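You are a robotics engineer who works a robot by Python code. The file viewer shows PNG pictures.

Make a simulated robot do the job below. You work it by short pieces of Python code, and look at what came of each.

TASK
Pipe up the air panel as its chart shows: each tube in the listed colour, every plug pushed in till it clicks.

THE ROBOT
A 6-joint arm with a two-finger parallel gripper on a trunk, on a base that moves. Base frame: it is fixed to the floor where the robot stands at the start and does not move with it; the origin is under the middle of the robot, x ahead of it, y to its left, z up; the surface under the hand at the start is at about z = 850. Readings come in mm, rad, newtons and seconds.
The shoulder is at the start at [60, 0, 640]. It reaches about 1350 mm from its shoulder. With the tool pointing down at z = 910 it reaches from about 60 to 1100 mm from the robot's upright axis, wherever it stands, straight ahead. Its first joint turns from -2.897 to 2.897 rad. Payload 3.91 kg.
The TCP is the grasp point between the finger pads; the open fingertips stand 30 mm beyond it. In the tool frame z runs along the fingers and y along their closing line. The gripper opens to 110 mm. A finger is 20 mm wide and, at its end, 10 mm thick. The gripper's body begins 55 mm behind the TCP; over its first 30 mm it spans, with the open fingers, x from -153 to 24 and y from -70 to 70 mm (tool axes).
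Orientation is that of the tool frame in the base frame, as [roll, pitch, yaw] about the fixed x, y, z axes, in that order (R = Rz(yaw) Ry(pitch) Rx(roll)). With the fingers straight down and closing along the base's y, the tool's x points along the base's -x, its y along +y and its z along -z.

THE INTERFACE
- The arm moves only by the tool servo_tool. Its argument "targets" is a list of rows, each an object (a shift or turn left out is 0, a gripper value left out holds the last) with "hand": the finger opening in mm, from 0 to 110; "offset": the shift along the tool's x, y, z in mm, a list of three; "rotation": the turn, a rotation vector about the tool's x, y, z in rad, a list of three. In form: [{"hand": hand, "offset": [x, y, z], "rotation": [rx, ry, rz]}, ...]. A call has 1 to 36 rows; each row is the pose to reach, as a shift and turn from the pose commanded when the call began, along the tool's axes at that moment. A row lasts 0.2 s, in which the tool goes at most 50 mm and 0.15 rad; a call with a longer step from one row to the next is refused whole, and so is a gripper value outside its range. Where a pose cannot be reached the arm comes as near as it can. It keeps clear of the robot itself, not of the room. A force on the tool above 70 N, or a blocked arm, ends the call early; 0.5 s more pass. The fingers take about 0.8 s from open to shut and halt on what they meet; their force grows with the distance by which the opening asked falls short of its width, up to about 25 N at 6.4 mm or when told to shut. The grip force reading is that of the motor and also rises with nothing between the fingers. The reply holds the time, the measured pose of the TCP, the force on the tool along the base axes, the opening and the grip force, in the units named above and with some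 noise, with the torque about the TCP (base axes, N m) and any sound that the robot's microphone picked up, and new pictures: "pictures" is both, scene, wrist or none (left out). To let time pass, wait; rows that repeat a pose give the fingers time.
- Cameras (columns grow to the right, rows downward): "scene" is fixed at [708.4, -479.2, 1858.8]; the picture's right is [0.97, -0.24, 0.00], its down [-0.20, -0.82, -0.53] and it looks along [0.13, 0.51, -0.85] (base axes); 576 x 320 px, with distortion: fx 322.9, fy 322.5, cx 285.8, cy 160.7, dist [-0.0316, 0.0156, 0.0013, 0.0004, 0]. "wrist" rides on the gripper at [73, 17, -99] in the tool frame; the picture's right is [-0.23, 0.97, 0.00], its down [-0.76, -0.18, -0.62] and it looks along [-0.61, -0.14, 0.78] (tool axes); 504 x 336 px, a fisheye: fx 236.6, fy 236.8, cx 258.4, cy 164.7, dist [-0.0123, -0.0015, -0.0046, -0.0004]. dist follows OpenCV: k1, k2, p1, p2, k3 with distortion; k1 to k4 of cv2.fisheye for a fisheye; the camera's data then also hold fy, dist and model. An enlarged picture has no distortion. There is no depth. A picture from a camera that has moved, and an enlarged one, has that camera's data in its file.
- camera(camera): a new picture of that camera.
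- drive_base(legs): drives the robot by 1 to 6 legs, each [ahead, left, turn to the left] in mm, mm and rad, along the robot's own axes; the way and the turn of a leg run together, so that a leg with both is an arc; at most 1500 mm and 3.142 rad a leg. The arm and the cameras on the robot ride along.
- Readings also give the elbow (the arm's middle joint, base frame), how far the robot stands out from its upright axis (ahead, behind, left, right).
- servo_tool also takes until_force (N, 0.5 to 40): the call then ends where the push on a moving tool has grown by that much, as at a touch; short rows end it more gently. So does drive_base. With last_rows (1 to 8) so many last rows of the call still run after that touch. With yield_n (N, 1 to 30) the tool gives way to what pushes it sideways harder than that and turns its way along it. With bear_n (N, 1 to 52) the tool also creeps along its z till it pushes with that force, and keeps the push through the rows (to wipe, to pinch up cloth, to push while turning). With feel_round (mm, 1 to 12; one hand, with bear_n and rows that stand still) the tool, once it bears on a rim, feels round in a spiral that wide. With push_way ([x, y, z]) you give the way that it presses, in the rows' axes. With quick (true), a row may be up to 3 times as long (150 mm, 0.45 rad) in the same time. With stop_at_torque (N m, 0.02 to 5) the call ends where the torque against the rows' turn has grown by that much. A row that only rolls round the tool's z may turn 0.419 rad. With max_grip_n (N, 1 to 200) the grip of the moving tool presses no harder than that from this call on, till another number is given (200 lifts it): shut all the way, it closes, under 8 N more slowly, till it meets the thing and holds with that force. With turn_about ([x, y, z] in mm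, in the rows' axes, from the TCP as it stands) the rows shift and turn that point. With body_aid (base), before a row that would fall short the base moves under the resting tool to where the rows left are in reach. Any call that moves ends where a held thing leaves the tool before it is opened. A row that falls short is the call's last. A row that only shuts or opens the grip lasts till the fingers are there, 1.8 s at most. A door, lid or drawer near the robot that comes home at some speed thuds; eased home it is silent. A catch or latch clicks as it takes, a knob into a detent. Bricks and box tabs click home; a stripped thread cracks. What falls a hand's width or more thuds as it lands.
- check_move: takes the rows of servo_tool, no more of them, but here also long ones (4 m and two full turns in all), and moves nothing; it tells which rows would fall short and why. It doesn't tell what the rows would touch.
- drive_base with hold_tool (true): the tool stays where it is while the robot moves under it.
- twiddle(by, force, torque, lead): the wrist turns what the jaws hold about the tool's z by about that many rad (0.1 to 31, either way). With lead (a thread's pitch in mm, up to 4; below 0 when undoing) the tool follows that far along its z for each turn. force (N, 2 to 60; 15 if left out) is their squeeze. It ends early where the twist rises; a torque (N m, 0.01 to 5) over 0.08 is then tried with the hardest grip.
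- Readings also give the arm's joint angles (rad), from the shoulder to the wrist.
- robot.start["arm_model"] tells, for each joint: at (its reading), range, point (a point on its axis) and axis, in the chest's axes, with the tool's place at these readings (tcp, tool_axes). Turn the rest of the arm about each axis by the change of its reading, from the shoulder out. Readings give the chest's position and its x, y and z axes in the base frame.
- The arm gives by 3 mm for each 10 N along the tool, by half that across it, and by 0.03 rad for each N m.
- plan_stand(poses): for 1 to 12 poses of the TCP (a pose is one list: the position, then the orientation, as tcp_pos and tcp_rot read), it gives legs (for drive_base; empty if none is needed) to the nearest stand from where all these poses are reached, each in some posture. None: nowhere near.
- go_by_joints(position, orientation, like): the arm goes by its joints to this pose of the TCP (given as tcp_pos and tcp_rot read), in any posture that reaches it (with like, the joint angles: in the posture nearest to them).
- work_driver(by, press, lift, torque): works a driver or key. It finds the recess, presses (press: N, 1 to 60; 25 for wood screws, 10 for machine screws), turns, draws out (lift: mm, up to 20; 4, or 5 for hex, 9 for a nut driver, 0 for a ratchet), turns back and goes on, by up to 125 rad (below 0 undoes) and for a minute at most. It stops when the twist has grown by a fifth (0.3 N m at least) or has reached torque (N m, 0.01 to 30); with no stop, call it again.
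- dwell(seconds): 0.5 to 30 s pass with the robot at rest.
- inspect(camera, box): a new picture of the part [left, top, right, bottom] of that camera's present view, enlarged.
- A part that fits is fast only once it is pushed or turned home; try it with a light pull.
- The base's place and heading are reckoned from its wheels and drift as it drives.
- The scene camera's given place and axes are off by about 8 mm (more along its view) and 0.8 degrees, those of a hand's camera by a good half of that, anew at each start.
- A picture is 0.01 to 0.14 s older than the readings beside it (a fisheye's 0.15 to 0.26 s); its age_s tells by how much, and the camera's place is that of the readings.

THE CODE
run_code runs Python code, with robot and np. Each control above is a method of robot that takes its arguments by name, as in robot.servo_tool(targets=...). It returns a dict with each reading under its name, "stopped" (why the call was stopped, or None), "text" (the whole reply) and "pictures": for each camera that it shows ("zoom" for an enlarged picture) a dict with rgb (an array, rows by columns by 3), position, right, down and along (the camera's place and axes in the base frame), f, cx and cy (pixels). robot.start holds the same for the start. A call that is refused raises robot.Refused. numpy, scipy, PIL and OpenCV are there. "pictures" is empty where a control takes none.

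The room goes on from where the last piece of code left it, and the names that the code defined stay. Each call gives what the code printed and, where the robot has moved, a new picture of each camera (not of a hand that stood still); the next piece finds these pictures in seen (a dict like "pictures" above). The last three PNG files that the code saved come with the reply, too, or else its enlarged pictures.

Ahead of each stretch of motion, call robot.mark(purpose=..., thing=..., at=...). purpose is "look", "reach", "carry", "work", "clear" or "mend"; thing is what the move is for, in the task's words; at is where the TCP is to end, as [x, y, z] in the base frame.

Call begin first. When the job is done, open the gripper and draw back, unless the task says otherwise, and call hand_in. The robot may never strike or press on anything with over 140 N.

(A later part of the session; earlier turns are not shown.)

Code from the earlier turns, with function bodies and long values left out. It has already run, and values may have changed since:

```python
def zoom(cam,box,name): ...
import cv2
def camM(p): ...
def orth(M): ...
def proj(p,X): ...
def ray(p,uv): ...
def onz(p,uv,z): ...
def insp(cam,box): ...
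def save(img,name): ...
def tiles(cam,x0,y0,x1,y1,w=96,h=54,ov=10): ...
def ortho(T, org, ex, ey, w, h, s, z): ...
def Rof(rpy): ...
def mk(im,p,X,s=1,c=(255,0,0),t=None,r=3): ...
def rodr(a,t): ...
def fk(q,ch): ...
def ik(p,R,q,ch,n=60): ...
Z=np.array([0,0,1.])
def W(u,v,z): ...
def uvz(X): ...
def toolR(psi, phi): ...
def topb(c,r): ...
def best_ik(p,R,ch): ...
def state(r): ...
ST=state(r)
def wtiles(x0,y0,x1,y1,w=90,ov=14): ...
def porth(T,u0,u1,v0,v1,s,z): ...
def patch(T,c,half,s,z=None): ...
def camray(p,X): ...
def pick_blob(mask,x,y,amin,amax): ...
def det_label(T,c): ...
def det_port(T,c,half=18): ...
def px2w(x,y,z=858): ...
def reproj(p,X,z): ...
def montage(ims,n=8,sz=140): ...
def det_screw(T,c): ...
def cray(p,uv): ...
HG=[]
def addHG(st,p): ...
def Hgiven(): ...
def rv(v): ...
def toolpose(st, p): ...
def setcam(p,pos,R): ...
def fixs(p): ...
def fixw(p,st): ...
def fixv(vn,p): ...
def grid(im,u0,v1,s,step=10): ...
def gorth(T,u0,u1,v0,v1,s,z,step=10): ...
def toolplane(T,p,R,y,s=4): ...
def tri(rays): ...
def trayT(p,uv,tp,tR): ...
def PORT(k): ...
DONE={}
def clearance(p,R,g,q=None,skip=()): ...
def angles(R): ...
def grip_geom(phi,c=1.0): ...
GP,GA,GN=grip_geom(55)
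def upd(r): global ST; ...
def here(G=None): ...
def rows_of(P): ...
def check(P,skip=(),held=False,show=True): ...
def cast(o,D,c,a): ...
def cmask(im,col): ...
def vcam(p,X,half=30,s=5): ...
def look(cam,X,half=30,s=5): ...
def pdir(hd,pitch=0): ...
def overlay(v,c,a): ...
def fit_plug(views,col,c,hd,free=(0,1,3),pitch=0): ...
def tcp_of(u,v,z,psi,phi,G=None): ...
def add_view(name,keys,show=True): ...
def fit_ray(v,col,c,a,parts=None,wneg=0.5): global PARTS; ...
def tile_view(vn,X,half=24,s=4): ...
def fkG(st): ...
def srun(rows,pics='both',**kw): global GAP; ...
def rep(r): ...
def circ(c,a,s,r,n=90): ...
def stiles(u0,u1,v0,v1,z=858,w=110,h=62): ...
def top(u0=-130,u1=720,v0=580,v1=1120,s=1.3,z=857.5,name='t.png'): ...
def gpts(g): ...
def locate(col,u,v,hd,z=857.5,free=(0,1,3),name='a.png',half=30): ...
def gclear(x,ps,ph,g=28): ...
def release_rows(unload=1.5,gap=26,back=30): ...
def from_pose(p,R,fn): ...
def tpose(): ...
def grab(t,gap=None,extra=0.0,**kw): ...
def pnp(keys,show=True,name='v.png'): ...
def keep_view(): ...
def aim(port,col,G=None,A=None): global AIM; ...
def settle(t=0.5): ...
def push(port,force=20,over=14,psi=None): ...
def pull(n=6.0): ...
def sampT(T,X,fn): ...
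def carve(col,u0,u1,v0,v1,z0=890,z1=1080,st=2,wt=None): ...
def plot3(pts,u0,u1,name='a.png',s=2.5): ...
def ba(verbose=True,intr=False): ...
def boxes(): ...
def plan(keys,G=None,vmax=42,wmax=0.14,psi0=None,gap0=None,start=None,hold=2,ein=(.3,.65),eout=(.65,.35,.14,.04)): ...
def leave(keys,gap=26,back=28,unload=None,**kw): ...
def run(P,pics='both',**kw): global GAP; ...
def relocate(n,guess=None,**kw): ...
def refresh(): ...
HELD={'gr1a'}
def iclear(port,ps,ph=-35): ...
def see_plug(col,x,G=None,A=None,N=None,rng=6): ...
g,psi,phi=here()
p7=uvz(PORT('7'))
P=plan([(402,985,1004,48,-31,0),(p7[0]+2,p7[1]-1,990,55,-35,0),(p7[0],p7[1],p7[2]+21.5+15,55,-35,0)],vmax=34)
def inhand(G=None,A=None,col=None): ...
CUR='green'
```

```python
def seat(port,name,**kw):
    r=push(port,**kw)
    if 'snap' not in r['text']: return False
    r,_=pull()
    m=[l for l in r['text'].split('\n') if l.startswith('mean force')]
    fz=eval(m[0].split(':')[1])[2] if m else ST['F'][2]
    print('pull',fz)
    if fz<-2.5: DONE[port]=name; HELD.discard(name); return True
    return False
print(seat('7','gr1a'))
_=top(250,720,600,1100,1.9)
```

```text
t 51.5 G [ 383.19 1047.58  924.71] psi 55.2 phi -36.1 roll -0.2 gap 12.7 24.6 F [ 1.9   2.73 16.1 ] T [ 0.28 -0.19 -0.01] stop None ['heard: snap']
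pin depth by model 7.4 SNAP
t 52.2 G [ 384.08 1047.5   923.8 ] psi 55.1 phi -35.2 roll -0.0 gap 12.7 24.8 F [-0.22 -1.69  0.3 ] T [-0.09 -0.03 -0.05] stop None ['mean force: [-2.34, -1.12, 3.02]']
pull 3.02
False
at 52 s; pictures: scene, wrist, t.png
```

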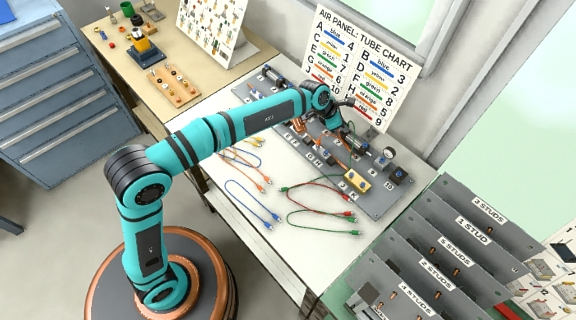

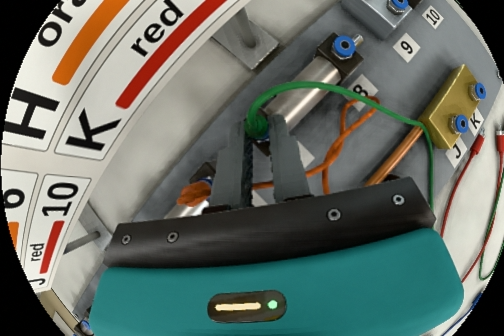

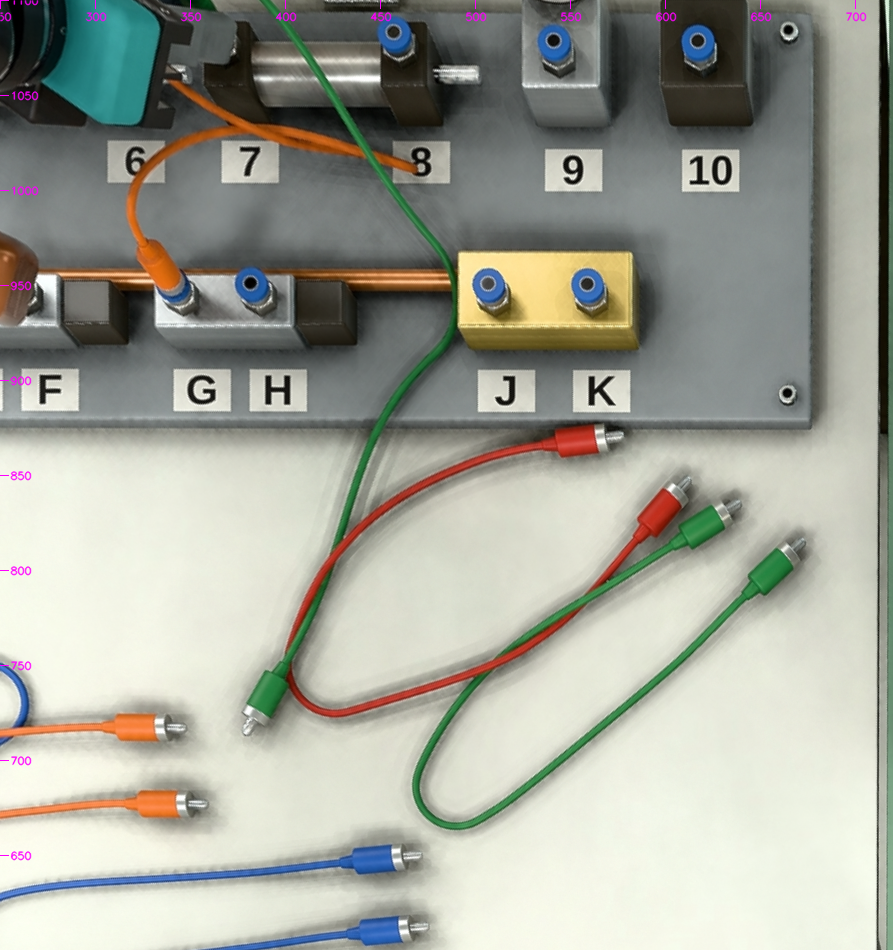

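```python
def pull(n=6.0,d=None):
    d=max(ST['F'][2],0)/2.1+n/3.0+0.4 if d is None else d
    T_=ST['R'].T
    r=srun([(T_@(Z*d),0)]*3,pics='wrist'); return r,d
r,_=pull(d=2.4)
T=stiles(360,640,700,880,w=70,h=40)
save(gorth(T,360,640,700,890,4.5,856,50),'a.png')
```

```text
t 52.9 G [ 384.18 1048.13  923.82] psi 55.1 phi -34.8 roll 0.0 gap 12.7 25.1 F [ 0.66 -4.09 -4.9 ] T [-0.24  0.07 -0.08] stop None ['mean force: [-3.55, -1.61, -4.45]']
at 53 s; pictures: scene, wrist, a.png
```

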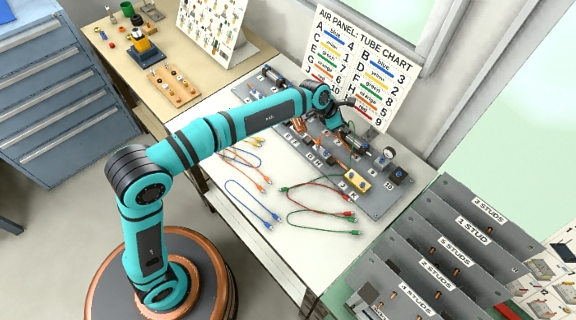

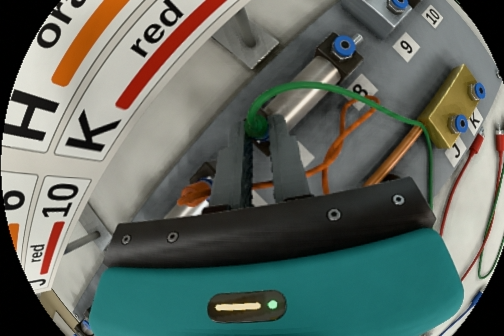

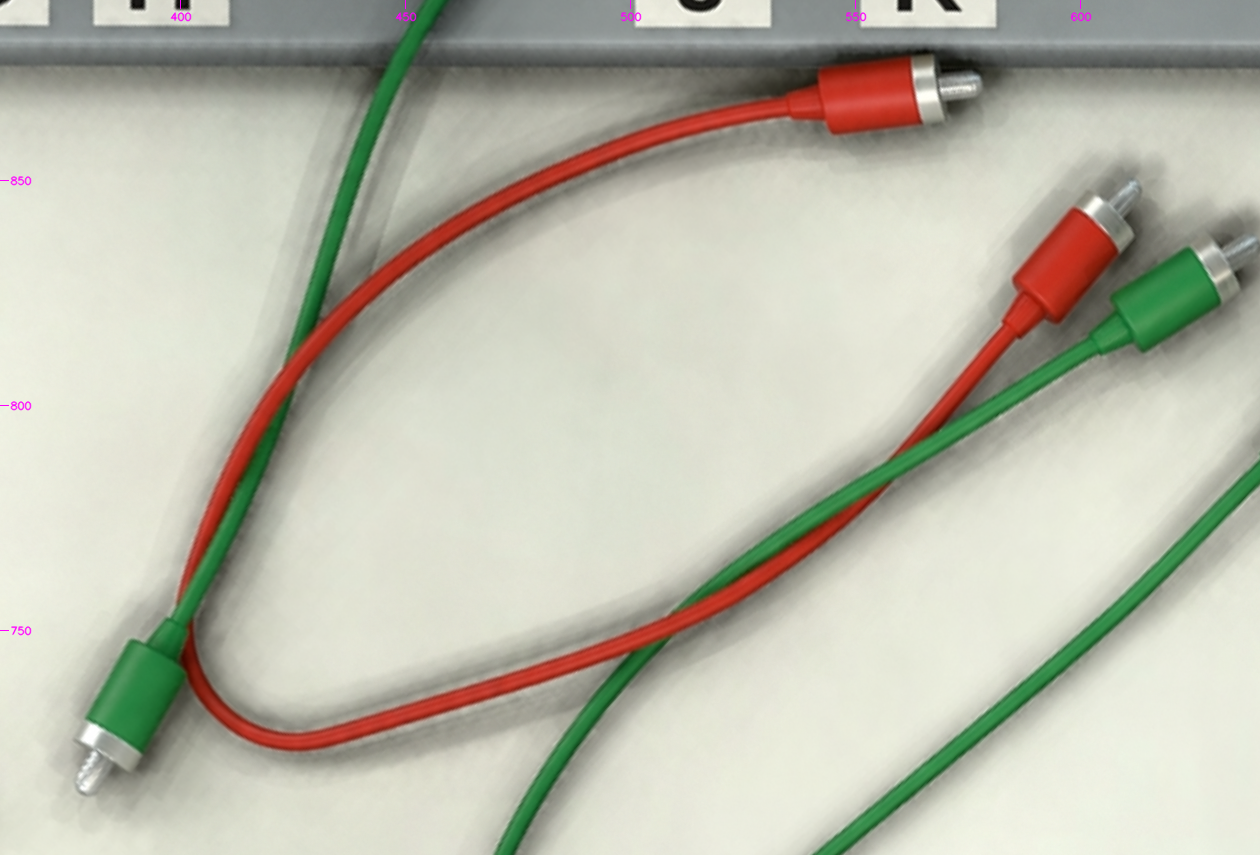

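```python
DONE['7']='gr1a'; HELD.clear()
for n,gs in dict(gr1b=(390,733,240),redRa=(555,869,7),redRb=(597,832,50),gr2a=(619,824,32),gr2b=(654,800,40)).items(): relocate(n,gs,name=None,half=22)
GT=np.array([0,0,27.])
HELD={'redRa','redRb'}
tg=(446,728.5,854)
gt=lambda u,v,z,ps,ph:(*uvz(W(u,v,z)-toolR(ps,ph)@GT+toolR(ps,ph)@GP),ps,ph)
P=leave([(385,905,1020,42,-18,24),(*gt(443,742,925,18,-1),22),(*gt(tg[0],tg[1],tg[2]+14,14,0),22)]); check(P[3:])
robot.mark(purpose='mend',thing='red tube wound round the green tubes',at=tcp_of(*tg,14,0,GT))
r=run(P)
v=look('wrist',W(*tg),40,6); im=v['rgb'].copy(); tp,tR=tpose()
for dz in(0,3,6): mk(im,v,W(*tg)+Z*(dz-2),r=2,c=(0,0,255))
print(uvz(tp+tR@GT)); save(im,'a.png')
```

```text
green [389.5  733.15 856.57 240.38   0.  ] -135
red [556.39 868.75 856.57   7.07   0.  ] -160
red [598.41 832.31 856.57  49.9    0.  ] -169
green [621.09 824.47 856.57  32.78   0.  ] -154
green [657.15 801.09 856.57  43.11   0.  ] -156
16 rows; joint margin 0.59 max dq 0.13 min|q5| 0.87 end q [-0.15 -0.05  1.95 -0.    1.24 -2.16] {'finger': (13.5, 'R7', 0), 'body': (68.4, 'RG', 0), 'lamp': (51.3, 'PE', 0), 'cam': (109.7, 'chart', 0), 'wrist': (114.6, 'RG', 0), 'forearm': (148.8, 'RG', 0)}
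t 57.0 G [451.39 729.29 869.15] psi 13.9 phi -0.2 roll -0.2 gap 21.6 0.0 F [0.32 0.17 0.2 ] T [-0.   -0.04  0.  ] stop None ['mean force: [0.19, -0.23, 0.04]']
[446.46 728.07 868.7 ]
at 57 s; pictures: scene, wrist, a.png
```

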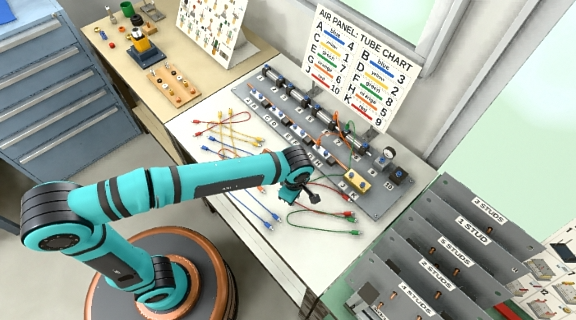

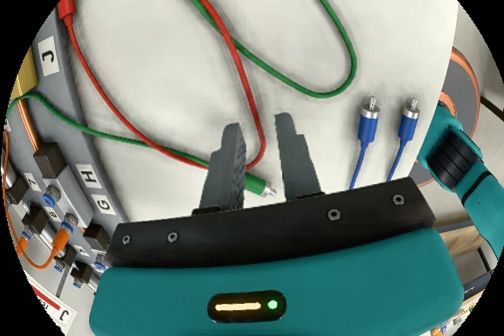

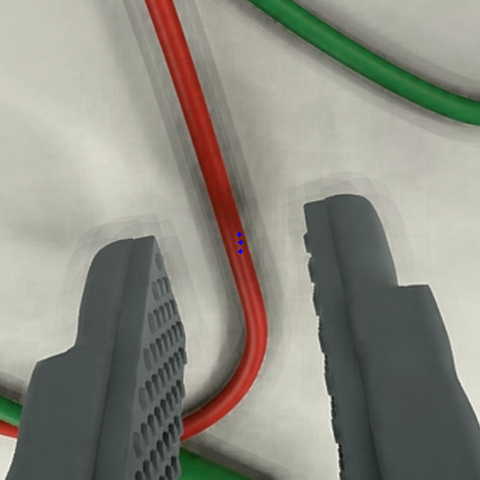

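```python
d=np.array([0,-0.5,14.8])
r=srun([(d*.6,20),(d,16),(d,0)],pics='none',max_grip_n=12)
r['pictures']=robot.camera(camera='wrist')['pictures']; upd(r); HG.pop()
g=here(GT)[0]
P=plan([(g[0]-4,g[1]-4,g[2]+150,14,0,0)],G=GT,vmax=28,hold=0,eout=(.6,.25)); check(P,held=True)
if r['finger_gap']>1.0:
    r=run(P)
save(cv2.resize(insp('scene',[255,150,385,260])['rgb'],None,fx=1.8,fy=1.8,interpolation=cv2.INTER_CUBIC),'a.png')
```

```text
t 58.6 G [450.78 730.31 854.04] psi 13.9 phi -0.2 roll -0.1 gap 2.9 25.4 F [-0.14 -0.04  0.3 ] T [ 0.01 -0.03  0.04] stop None []
8 rows; joint margin 0.52 max dq 0.05 min|q5| 1.22 end q [-0.15 -0.09  1.74 -0.    1.49 -2.15] {'finger': (7.8, 'table', 0), 'body': (78.6, 'blu2a', 0), 'lamp': (93.4, 'or1b', 0), 'cam': (134.9, 'table', 0), 'wrist': (138.9, 'gr1b', 0), 'forearm': (170.8, 'gr1b', 0)}
t 61.0 G [ 447.57  724.62 1001.87] psi 14.0 phi -0.2 roll -0.0 gap 3.4 12.8 F [-0.04  0.14  0.  ] T [-0.04 -0.   -0.03] stop None []
at 61 s; pictures: scene, wrist, a.png
```

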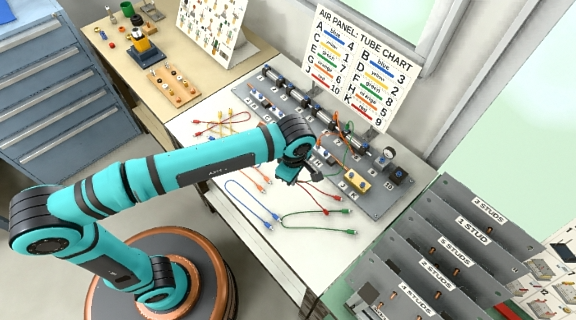

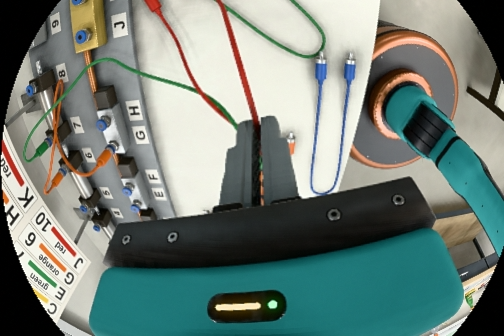

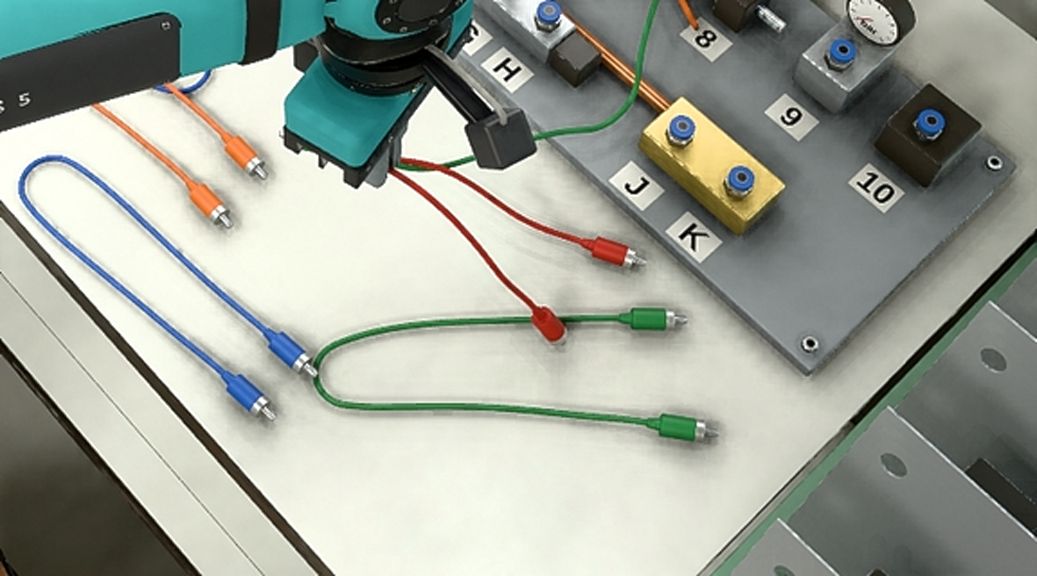

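```python
a=insp('wrist',[170,60,310,200])['rgb']; b=insp('scene',[280,165,330,200])['rgb']
save(np.hstack([a,cv2.resize(b,(907,504))]),'a.png')
```

```text
at 64 s; pictures: a.png
```

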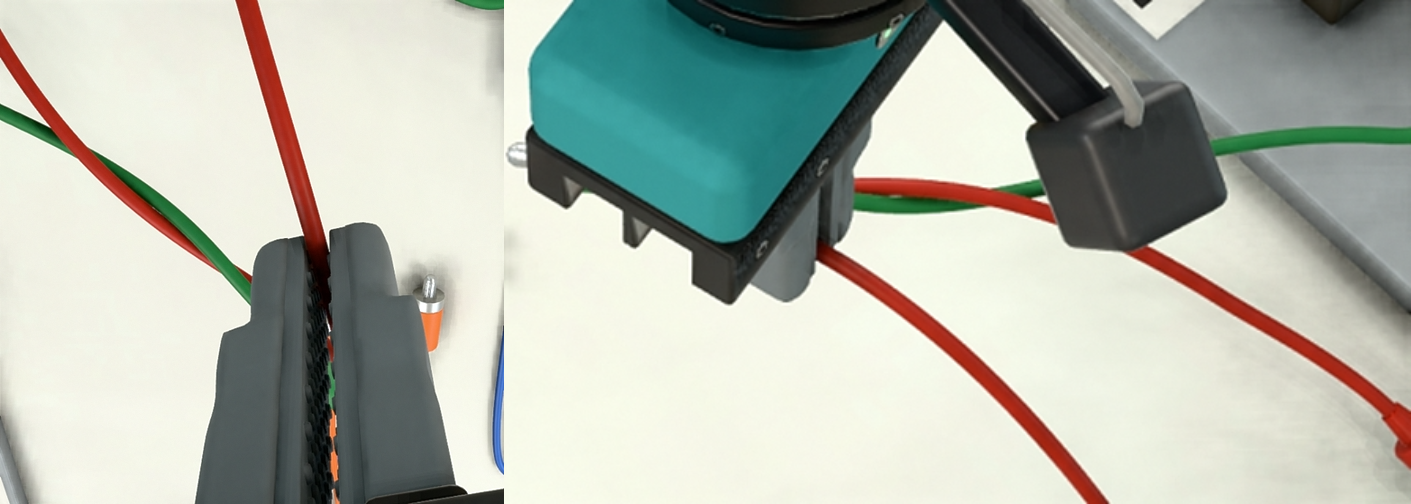

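```python
g=here(GT)[0]
P=plan([(430,700,1070,14,28,0),(415,680,1130,14,50,0)],G=GT,vmax=28,hold=2); check(P,held=True)
r=run(P)
save(cv2.resize(insp('scene',[235,150,385,270])['rgb'],None,fx=1.8,fy=1.8,interpolation=cv2.INTER_CUBIC),'a.png')
```

```text
13 rows; joint margin -0.15 max dq 0.1 min|q5| 1.51 end q [ 0.08  0.02  1.55  0.69  2.16 -2.16] {'finger': (141.9, 'gr1b', 0), 'body': (210.8, 'RG', 0), 'lamp': (243.4, 'or1b', 0), 'cam': (181.7, 'studs', 6), 'wrist': (220.1, 'studs', 10), 'forearm': (224.1, 'studs', 10)}
t 65.8 G [ 426.17  693.43 1094.18] psi 13.9 phi 38.0 roll -0.6 gap 3.4 13.5 F [ 0.97 -0.52 -1.  ] T [-0.01 -0.03 -0.01] stop None ['out of reach, approached as far as the arm can: row 7 (row 7: joint 5 at its end (1 is at the shoulder); short by 10.0 mm and 0.07 rad)']
at 66 s; pictures: scene, wrist, a.png
```

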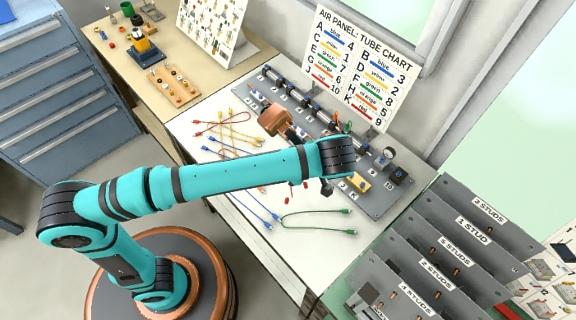

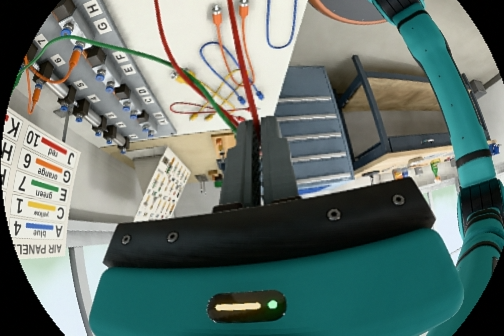

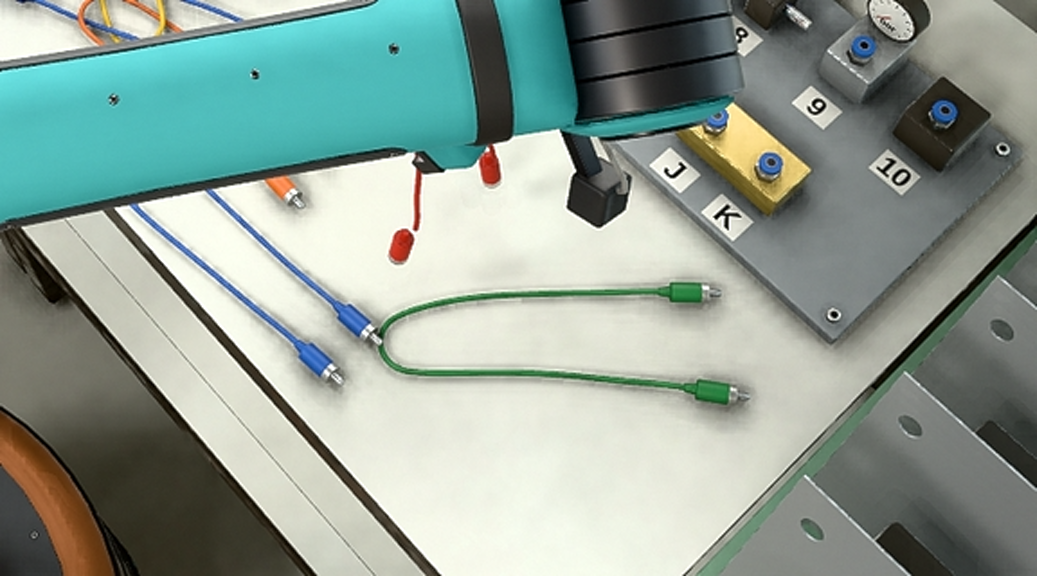

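```python
r=settle()
a=insp('wrist',[140,10,310,180])['rgb']; b=insp('wrist',[205,85,285,165])['rgb']
save(np.hstack([a,b]),'a.png')
save(cv2.resize(insp('scene',[255,120,355,215])['rgb'],None,fx=1.8,fy=1.8,interpolation=cv2.INTER_CUBIC),'b.png')
```

```text
t 69.9 G [ 426.24  693.44 1094.11] psi 13.9 phi 37.9 roll -0.6 gap 3.4 13.4 F [ 0.71 -0.15 -0.8 ] T [ 0.    0.01 -0.01] stop None ['mean force: [-0.07, 0.18, -0.65]']
at 71 s; pictures: scene, wrist, a.png, b.png
```

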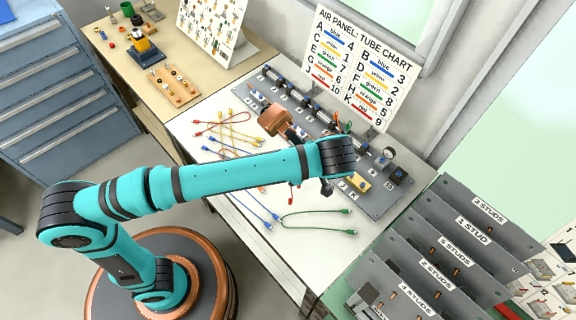

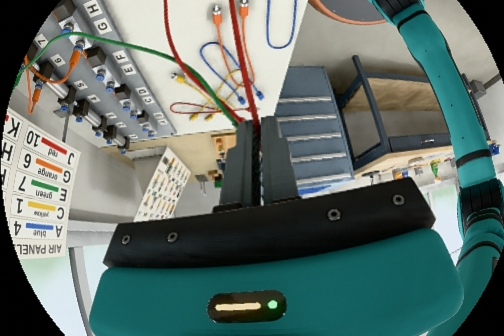

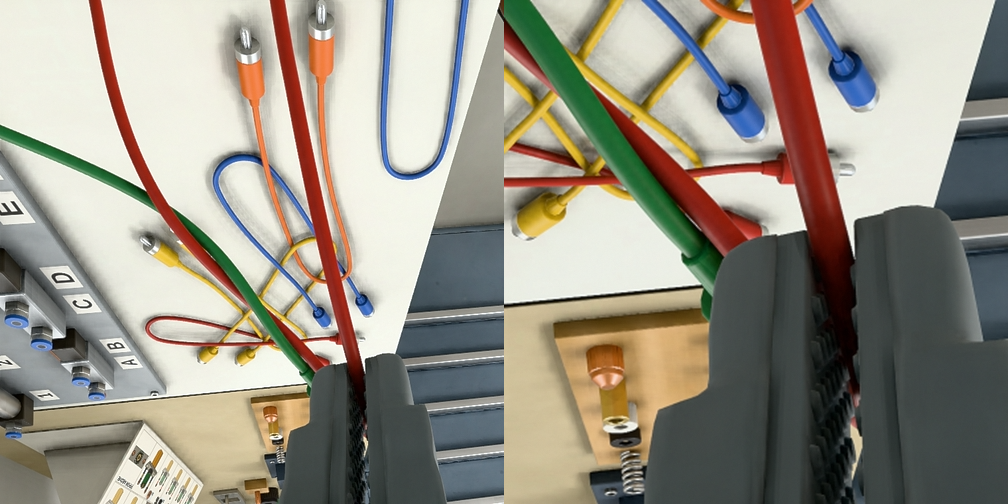

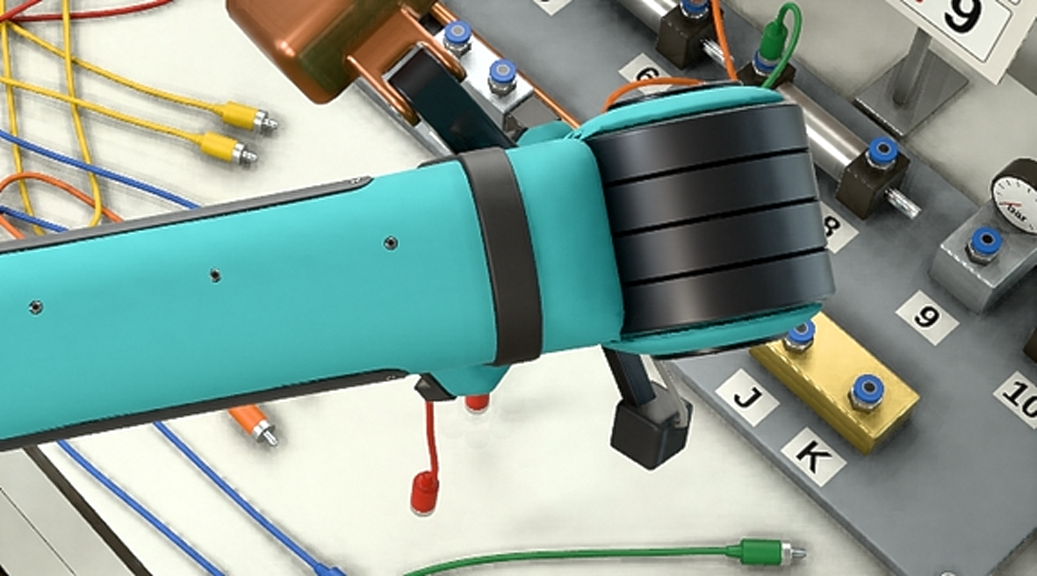

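```python
def go(P,skip=(),held=False,minc=0,first=0,**kw):
    mg,w=check(P[first:],skip,held)
    bad={k:v for k,v in w.items() if v[0]<minc and k!='finger'}
    assert mg>0.04 and not bad,(mg,bad)
    return run(P,**kw)
P=plan([(415,690,1108,-35,33,0),(410,680,1112,-85,35,0)],G=GT,vmax=28,wmax=0.12,hold=2)
r=go(P,held=True)
r=settle(1.0)
save(cv2.resize(insp('scene',[245,135,385,260])['rgb'],None,fx=1.8,fy=1.8,interpolation=cv2.INTER_CUBIC),'a.png')
```

```text
21 rows; joint margin 0.02 max dq 0.13 min|q5| 1.13 end q [-0.05 -0.37  1.85  0.32  1.13 -0.59] {'finger': (225.4, 'blu2a', 0), 'body': (249.5, 'studs', 0), 'lamp': (353.1, 'studs', 20), 'cam': (184.5, 'studs', 0), 'wrist': (239.1, 'studs', 0), 'forearm': (240.0, 'studs', 0)}
Traceback (most recent call last):
  File "code53", line 8, in <module>
    r=go(P,held=True)
  File "code53", line 5, in go
    assert mg>0.04 and not bad,(mg,bad)
           ^^^^^^^^^^^^^^^^^^^
AssertionError: (np.float64(0.015312853683390859), {})
at 71 s; pictures: none, as the robot has not moved
```

```python
r=go(P,held=True,first=2)
save(cv2.resize(insp('scene',[245,135,385,260])['rgb'],None,fx=1.8,fy=1.8,interpolation=cv2.INTER_CUBIC),'a.png')
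```

```text
19 rows; joint margin 0.11 max dq 0.19 min|q5| 1.13 end q [-0.05 -0.37  1.85  0.32  1.13 -0.59] {'finger': (228.7, 'blu2a', 0), 'body': (257.3, 'studs', 6), 'lamp': (353.1, 'studs', 18), 'cam': (190.8, 'studs', 0), 'wrist': (247.8, 'studs', 0), 'forearm': (248.4, 'studs', 0)}
t 78.2 G [ 410.45  674.25 1110.25] psi -85.0 phi 34.9 roll 0.0 gap 3.4 13.9 F [ 0.17 -0.32 -0.6 ] T [-0.02  0.    0.  ] stop None ['mean force: [0.0, 0.01, -0.13]']
at 78 s; pictures: scene, wrist, a.png
```

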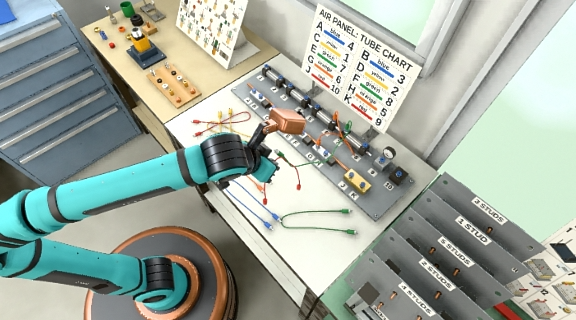

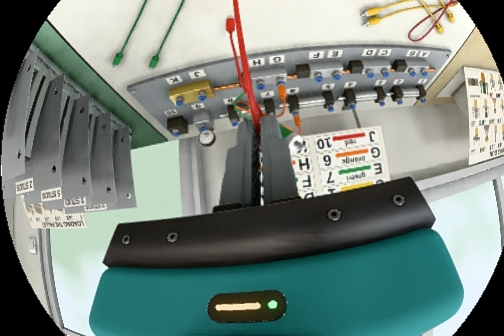

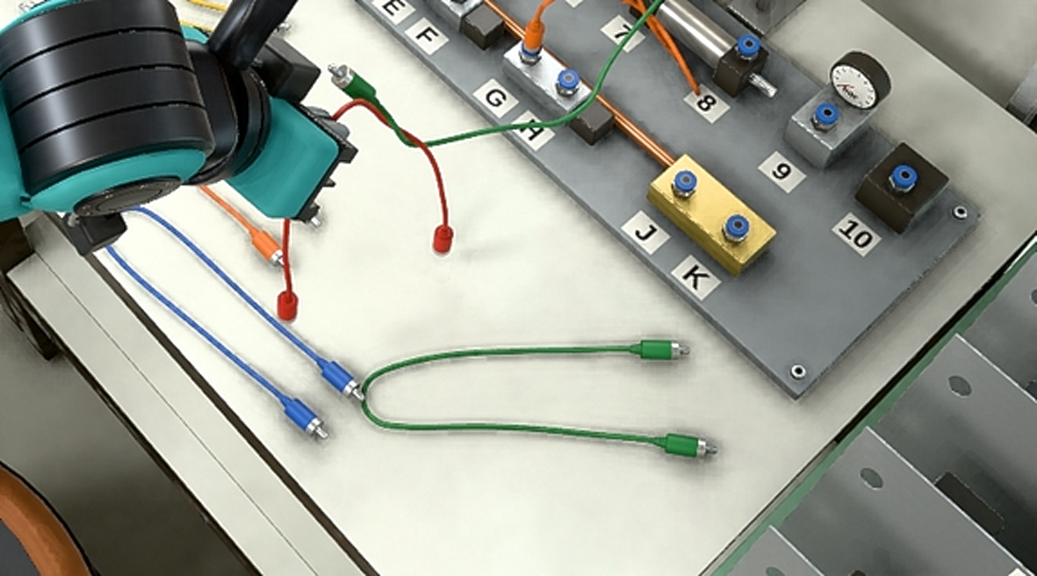

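```python
a=insp('wrist',[215,70,315,170])['rgb']; b=insp('scene',[268,145,312,185])['rgb']
save(np.hstack([a,cv2.resize(b,(907,504),interpolation=cv2.INTER_CUBIC)]),'a.png')
```

```text
at 80 s; pictures: a.png
```

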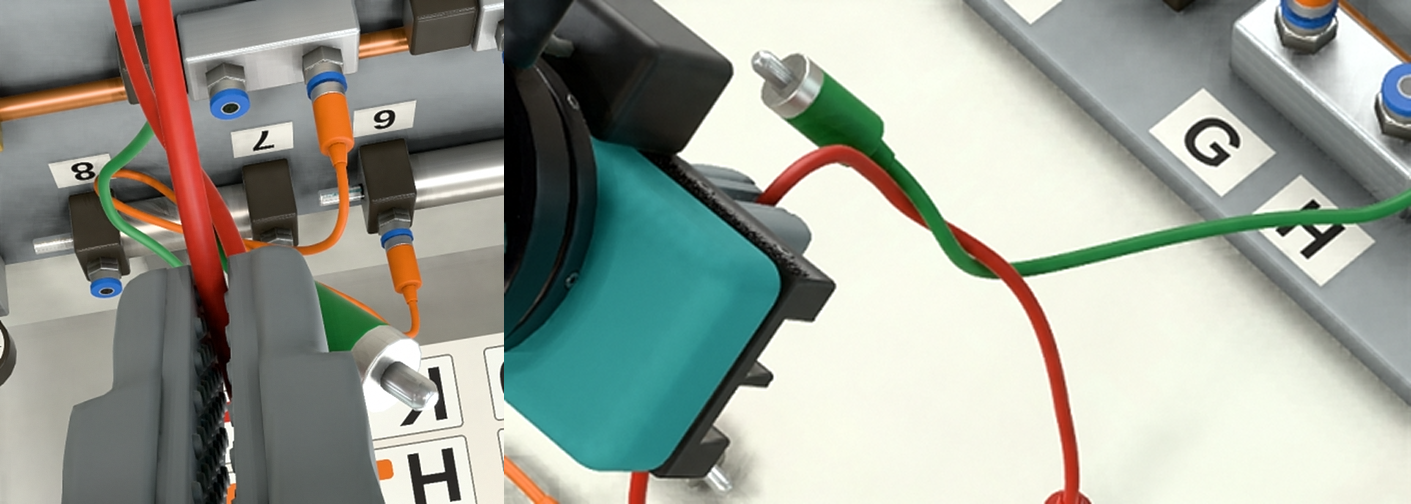

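```python
P=plan([(470,575,1120,-85,35,0)],G=GT,vmax=16,hold=0,ein=(.6,),eout=(.6,))
r=go(P,held=True,until_force=4)
save(cv2.resize(insp('scene',[235,135,385,270])['rgb'],None,fx=1.8,fy=1.8,interpolation=cv2.INTER_CUBIC),'a.png')
```

```text
9 rows; joint margin 0.67 max dq 0.04 min|q5| 1.14 end q [ 0.27 -0.45  1.89  0.46  1.29 -0.88] {'finger': (241.2, 'blu2a', 0), 'body': (236.5, 'studs', 8), 'lamp': (316.4, 'studs', 8), 'cam': (309.2, 'blu2b', 0), 'wrist': (303.6, 'studs', 8), 'forearm': (329.2, 'studs', 8)}
t 84.9 G [ 470.02  571.5  1115.78] psi -84.9 phi 34.9 roll 0.1 gap 3.4 13.6 F [ 0.32  0.39 -0.8 ] T [0.   0.   0.03] stop None []
at 85 s; pictures: scene, wrist, a.png
```

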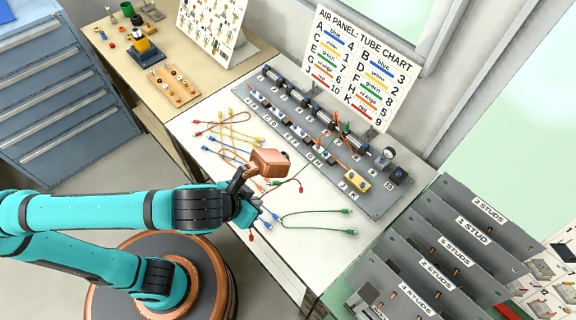

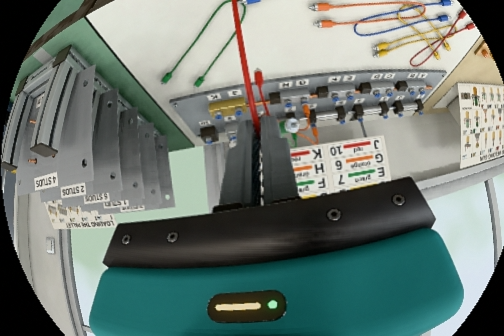

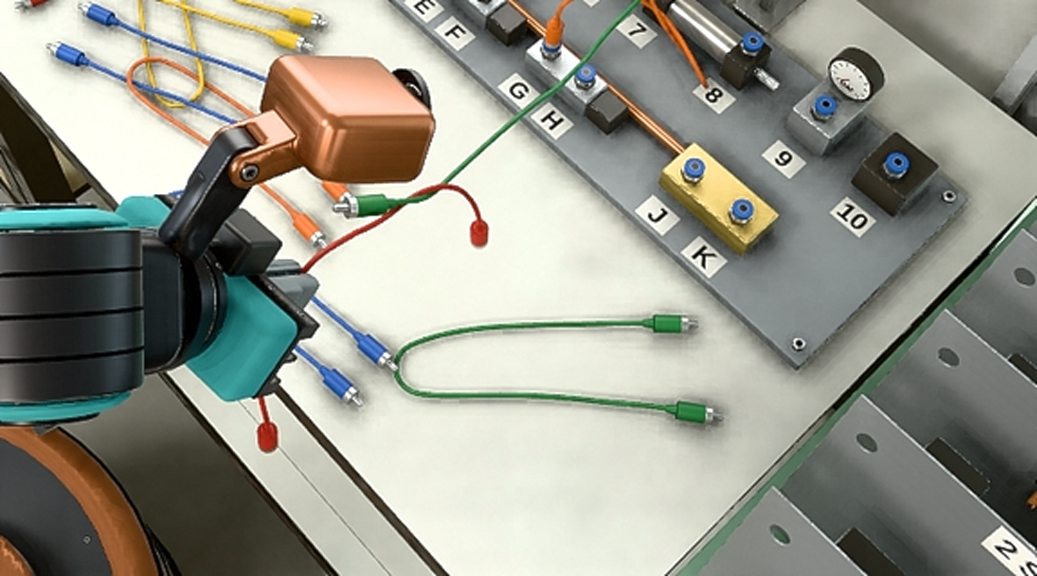

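```python
P=plan([(530,455,1135,-85,35,0)],G=GT,vmax=16,hold=0,ein=(.6,),eout=(.6,))
r=go(P,held=True,until_force=4)
save(cv2.resize(insp('scene',[215,135,385,290])['rgb'],None,fx=1.8,fy=1.8,interpolation=cv2.INTER_CUBIC),'a.png')
```

```text
10 rows; joint margin 0.47 max dq 0.05 min|q5| 1.31 end q [ 0.7  -0.47  1.88  0.58  1.54 -1.23] {'finger': (230.7, 'studs', 7), 'body': (234.2, 'studs', 1), 'lamp': (298.7, 'studs', 8), 'cam': (315.4, 'studs', 0), 'wrist': (302.4, 'studs', 0), 'forearm': (328.5, 'studs', 0)}
t 92.4 G [ 530.05  448.34 1133.39] psi -85.0 phi 34.9 roll 0.0 gap 3.4 13.7 F [-0.31  0.05 -1.2 ] T [0.02 0.04 0.  ] stop None []
at 93 s; pictures: scene, wrist, a.png
```

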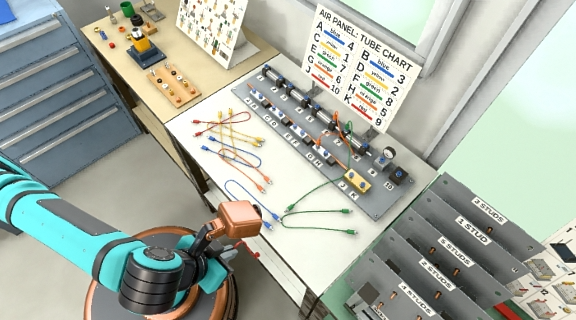

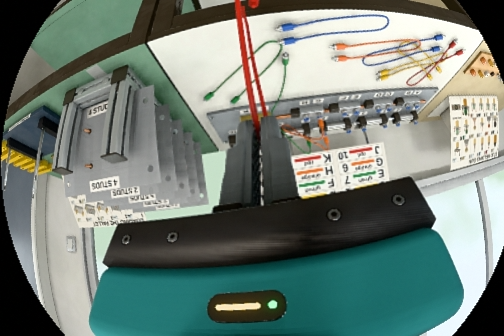

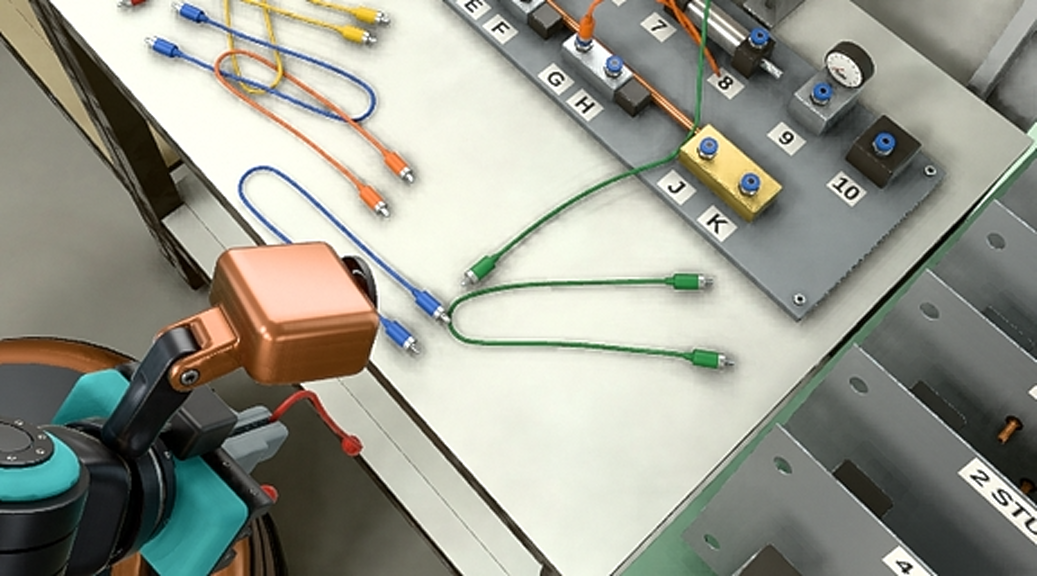

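```python
_=top(130,730,560,1100,1.8)
a=insp('wrist',[200,0,300,100])['rgb']; b=insp('scene',[225,228,275,275])['rgb']
save(np.hstack([a,cv2.resize(b,(907,504),interpolation=cv2.INTER_CUBIC)]),'a.png')
```

```text
at 100 s; pictures: t.png, a.png
```

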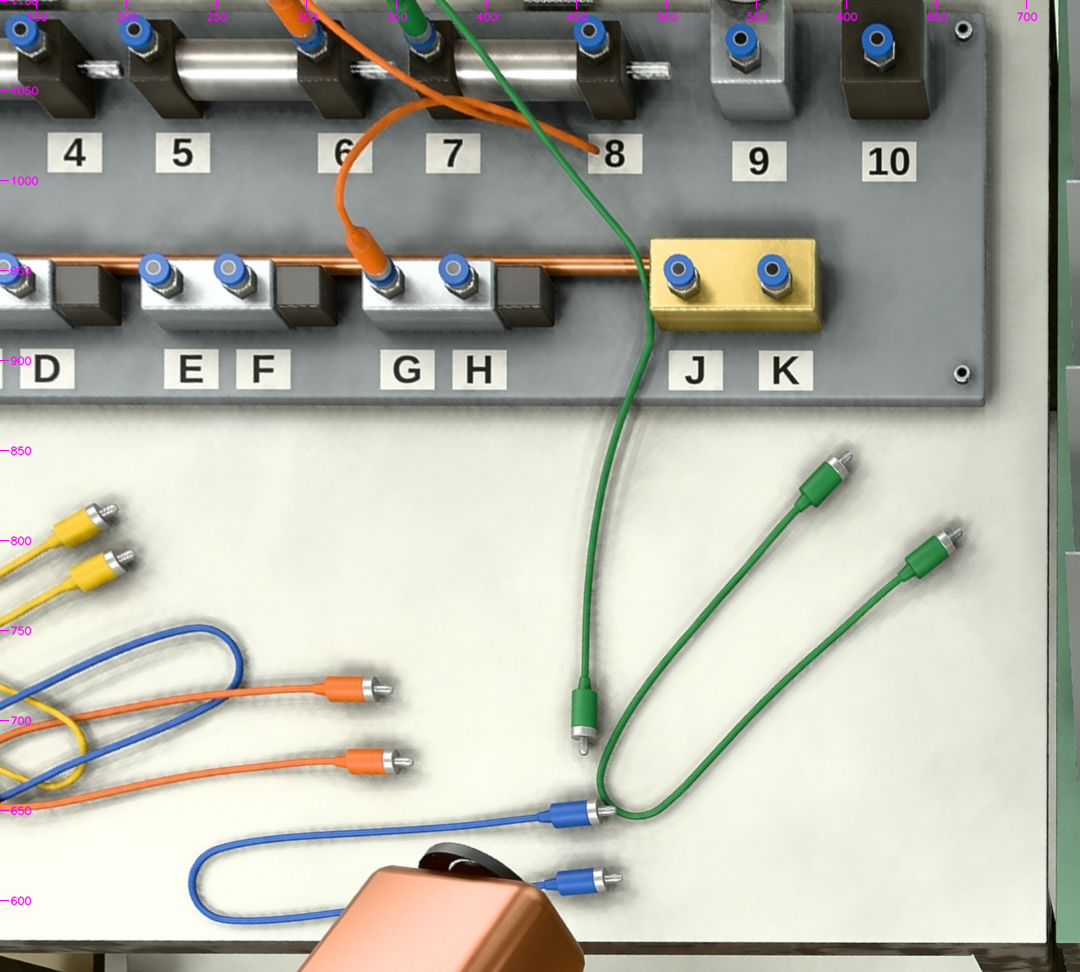

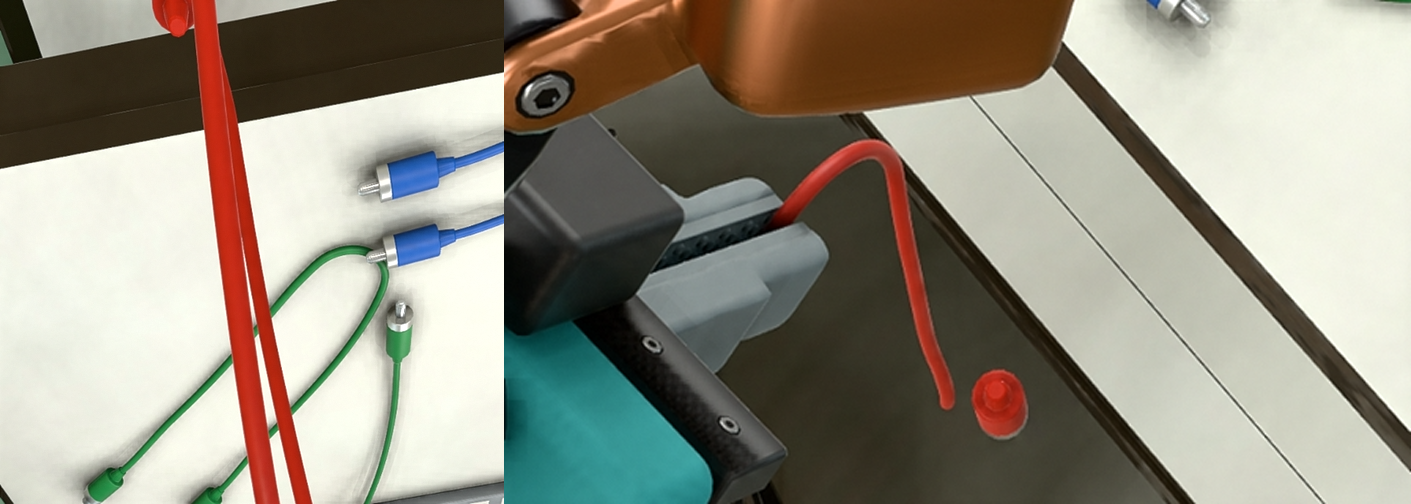

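```python
x=relocate('gr1b',(454,705,270),name=None); relocate('gr2a',(587,832,48),name=None); relocate('gr2b',(645,792,38),name=None)
robot.mark(purpose='mend',thing='lay the red tube down clear of the others',at=tcp_of(515,850,875,-156,30,GT))
P=plan([(610,642,1122,-156,32,0)],G=GT,vmax=20,wmax=0.1,ein=(.15,.35,.6,.85),eout=(.85,.6,.35,.15,.05))
r=go(P,held=True)
save(cv2.resize(insp('scene',[270,190,370,290])['rgb'],None,fx=1.8,fy=1.8,interpolation=cv2.INTER_CUBIC),'a.png')
```

```text
green [454.32 703.32 856.57 268.88   0.  ] -124
green [587.21 833.01 856.57  46.25   0.  ] -148
green [646.51 792.29 856.57  38.37   0.  ] -151
20 rows; joint margin 0.47 max dq 0.16 min|q5| 1.12 end q [ 0.07 -0.23  1.72 -0.33  1.2   0.65] {'finger': (139.2, 'studs', 19), 'body': (206.4, 'studs', 17), 'lamp': (244.0, 'studs', 19), 'cam': (290.5, 'studs', 17), 'wrist': (273.2, 'studs', 19), 'forearm': (307.4, 'studs', 19)}
t 110.7 G [ 606.78  640.9  1120.07] psi 203.8 phi 32.1 roll 0.2 gap 3.4 13.5 F [-0.17  0.54 -0.2 ] T [-0.   -0.02 -0.02] stop None ['mean force: [-0.1, -0.08, -0.82]']
at 111 s; pictures: scene, wrist, a.png
```

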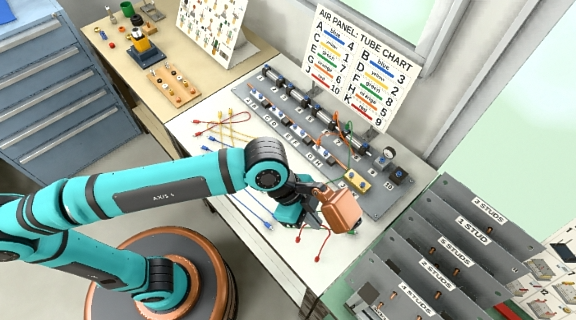

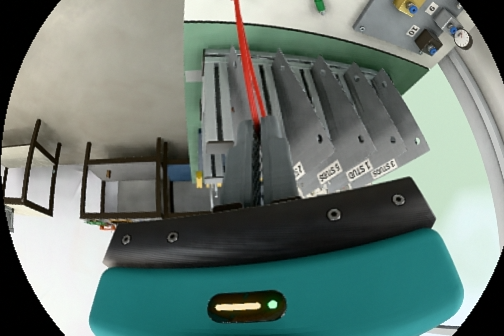

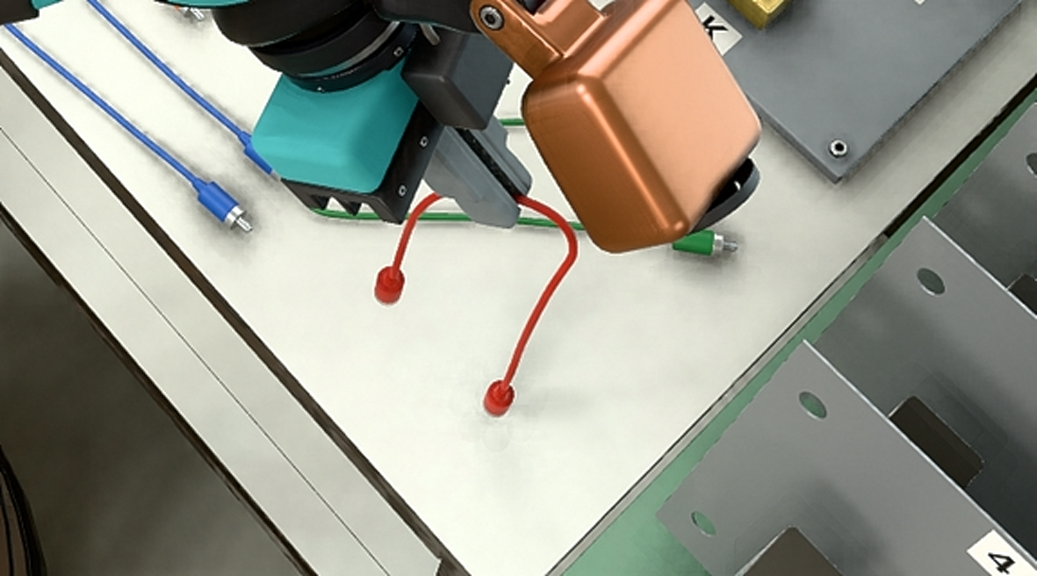

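```python
z=fixs(insp('scene',[270,190,370,290]))
for uv in((388,285),(498,397)): print([uvz(onz(z,np.array(uv)/1.8,h))[:2] for h in(880,910)])
P=plan([(602,650,1085,-156,32,0),(565,735,1000,-156,31,0),(522,832,905,-156,30,0),(514,848,878,-156,30,0)],G=GT,vmax=22,wmax=0.1,psi0=-156)
r=go(P,held=True)
_=top(400,730,560,960,2.4)
```

```text
[array([554.27, 642.58]), array([560.46, 635.28])]
[array([635.51, 644.11]), array([639.2 , 636.76])]
22 rows; joint margin 0.69 max dq 0.04 min|q5| 0.94 end q [-0.24  0.06  1.87 -0.51  0.94  1.16] {'finger': (14.5, 'panel', 21), 'body': (54.0, 'PH', 19), 'lamp': (118.0, 'studs', 15), 'cam': (91.3, 'table', 21), 'wrist': (116.8, 'PG', 21), 'forearm': (131.6, 'RG', 21)}
t 119.0 G [510.31 846.53 876.76] psi 204.0 phi 29.9 roll 0.3 gap 3.4 13.5 F [ 0.05  0.09 -0.3 ] T [-0.04  0.   -0.04] stop None ['mean force: [-0.12, -0.38, -0.23]']
at 119 s; pictures: scene, wrist, t.png
```

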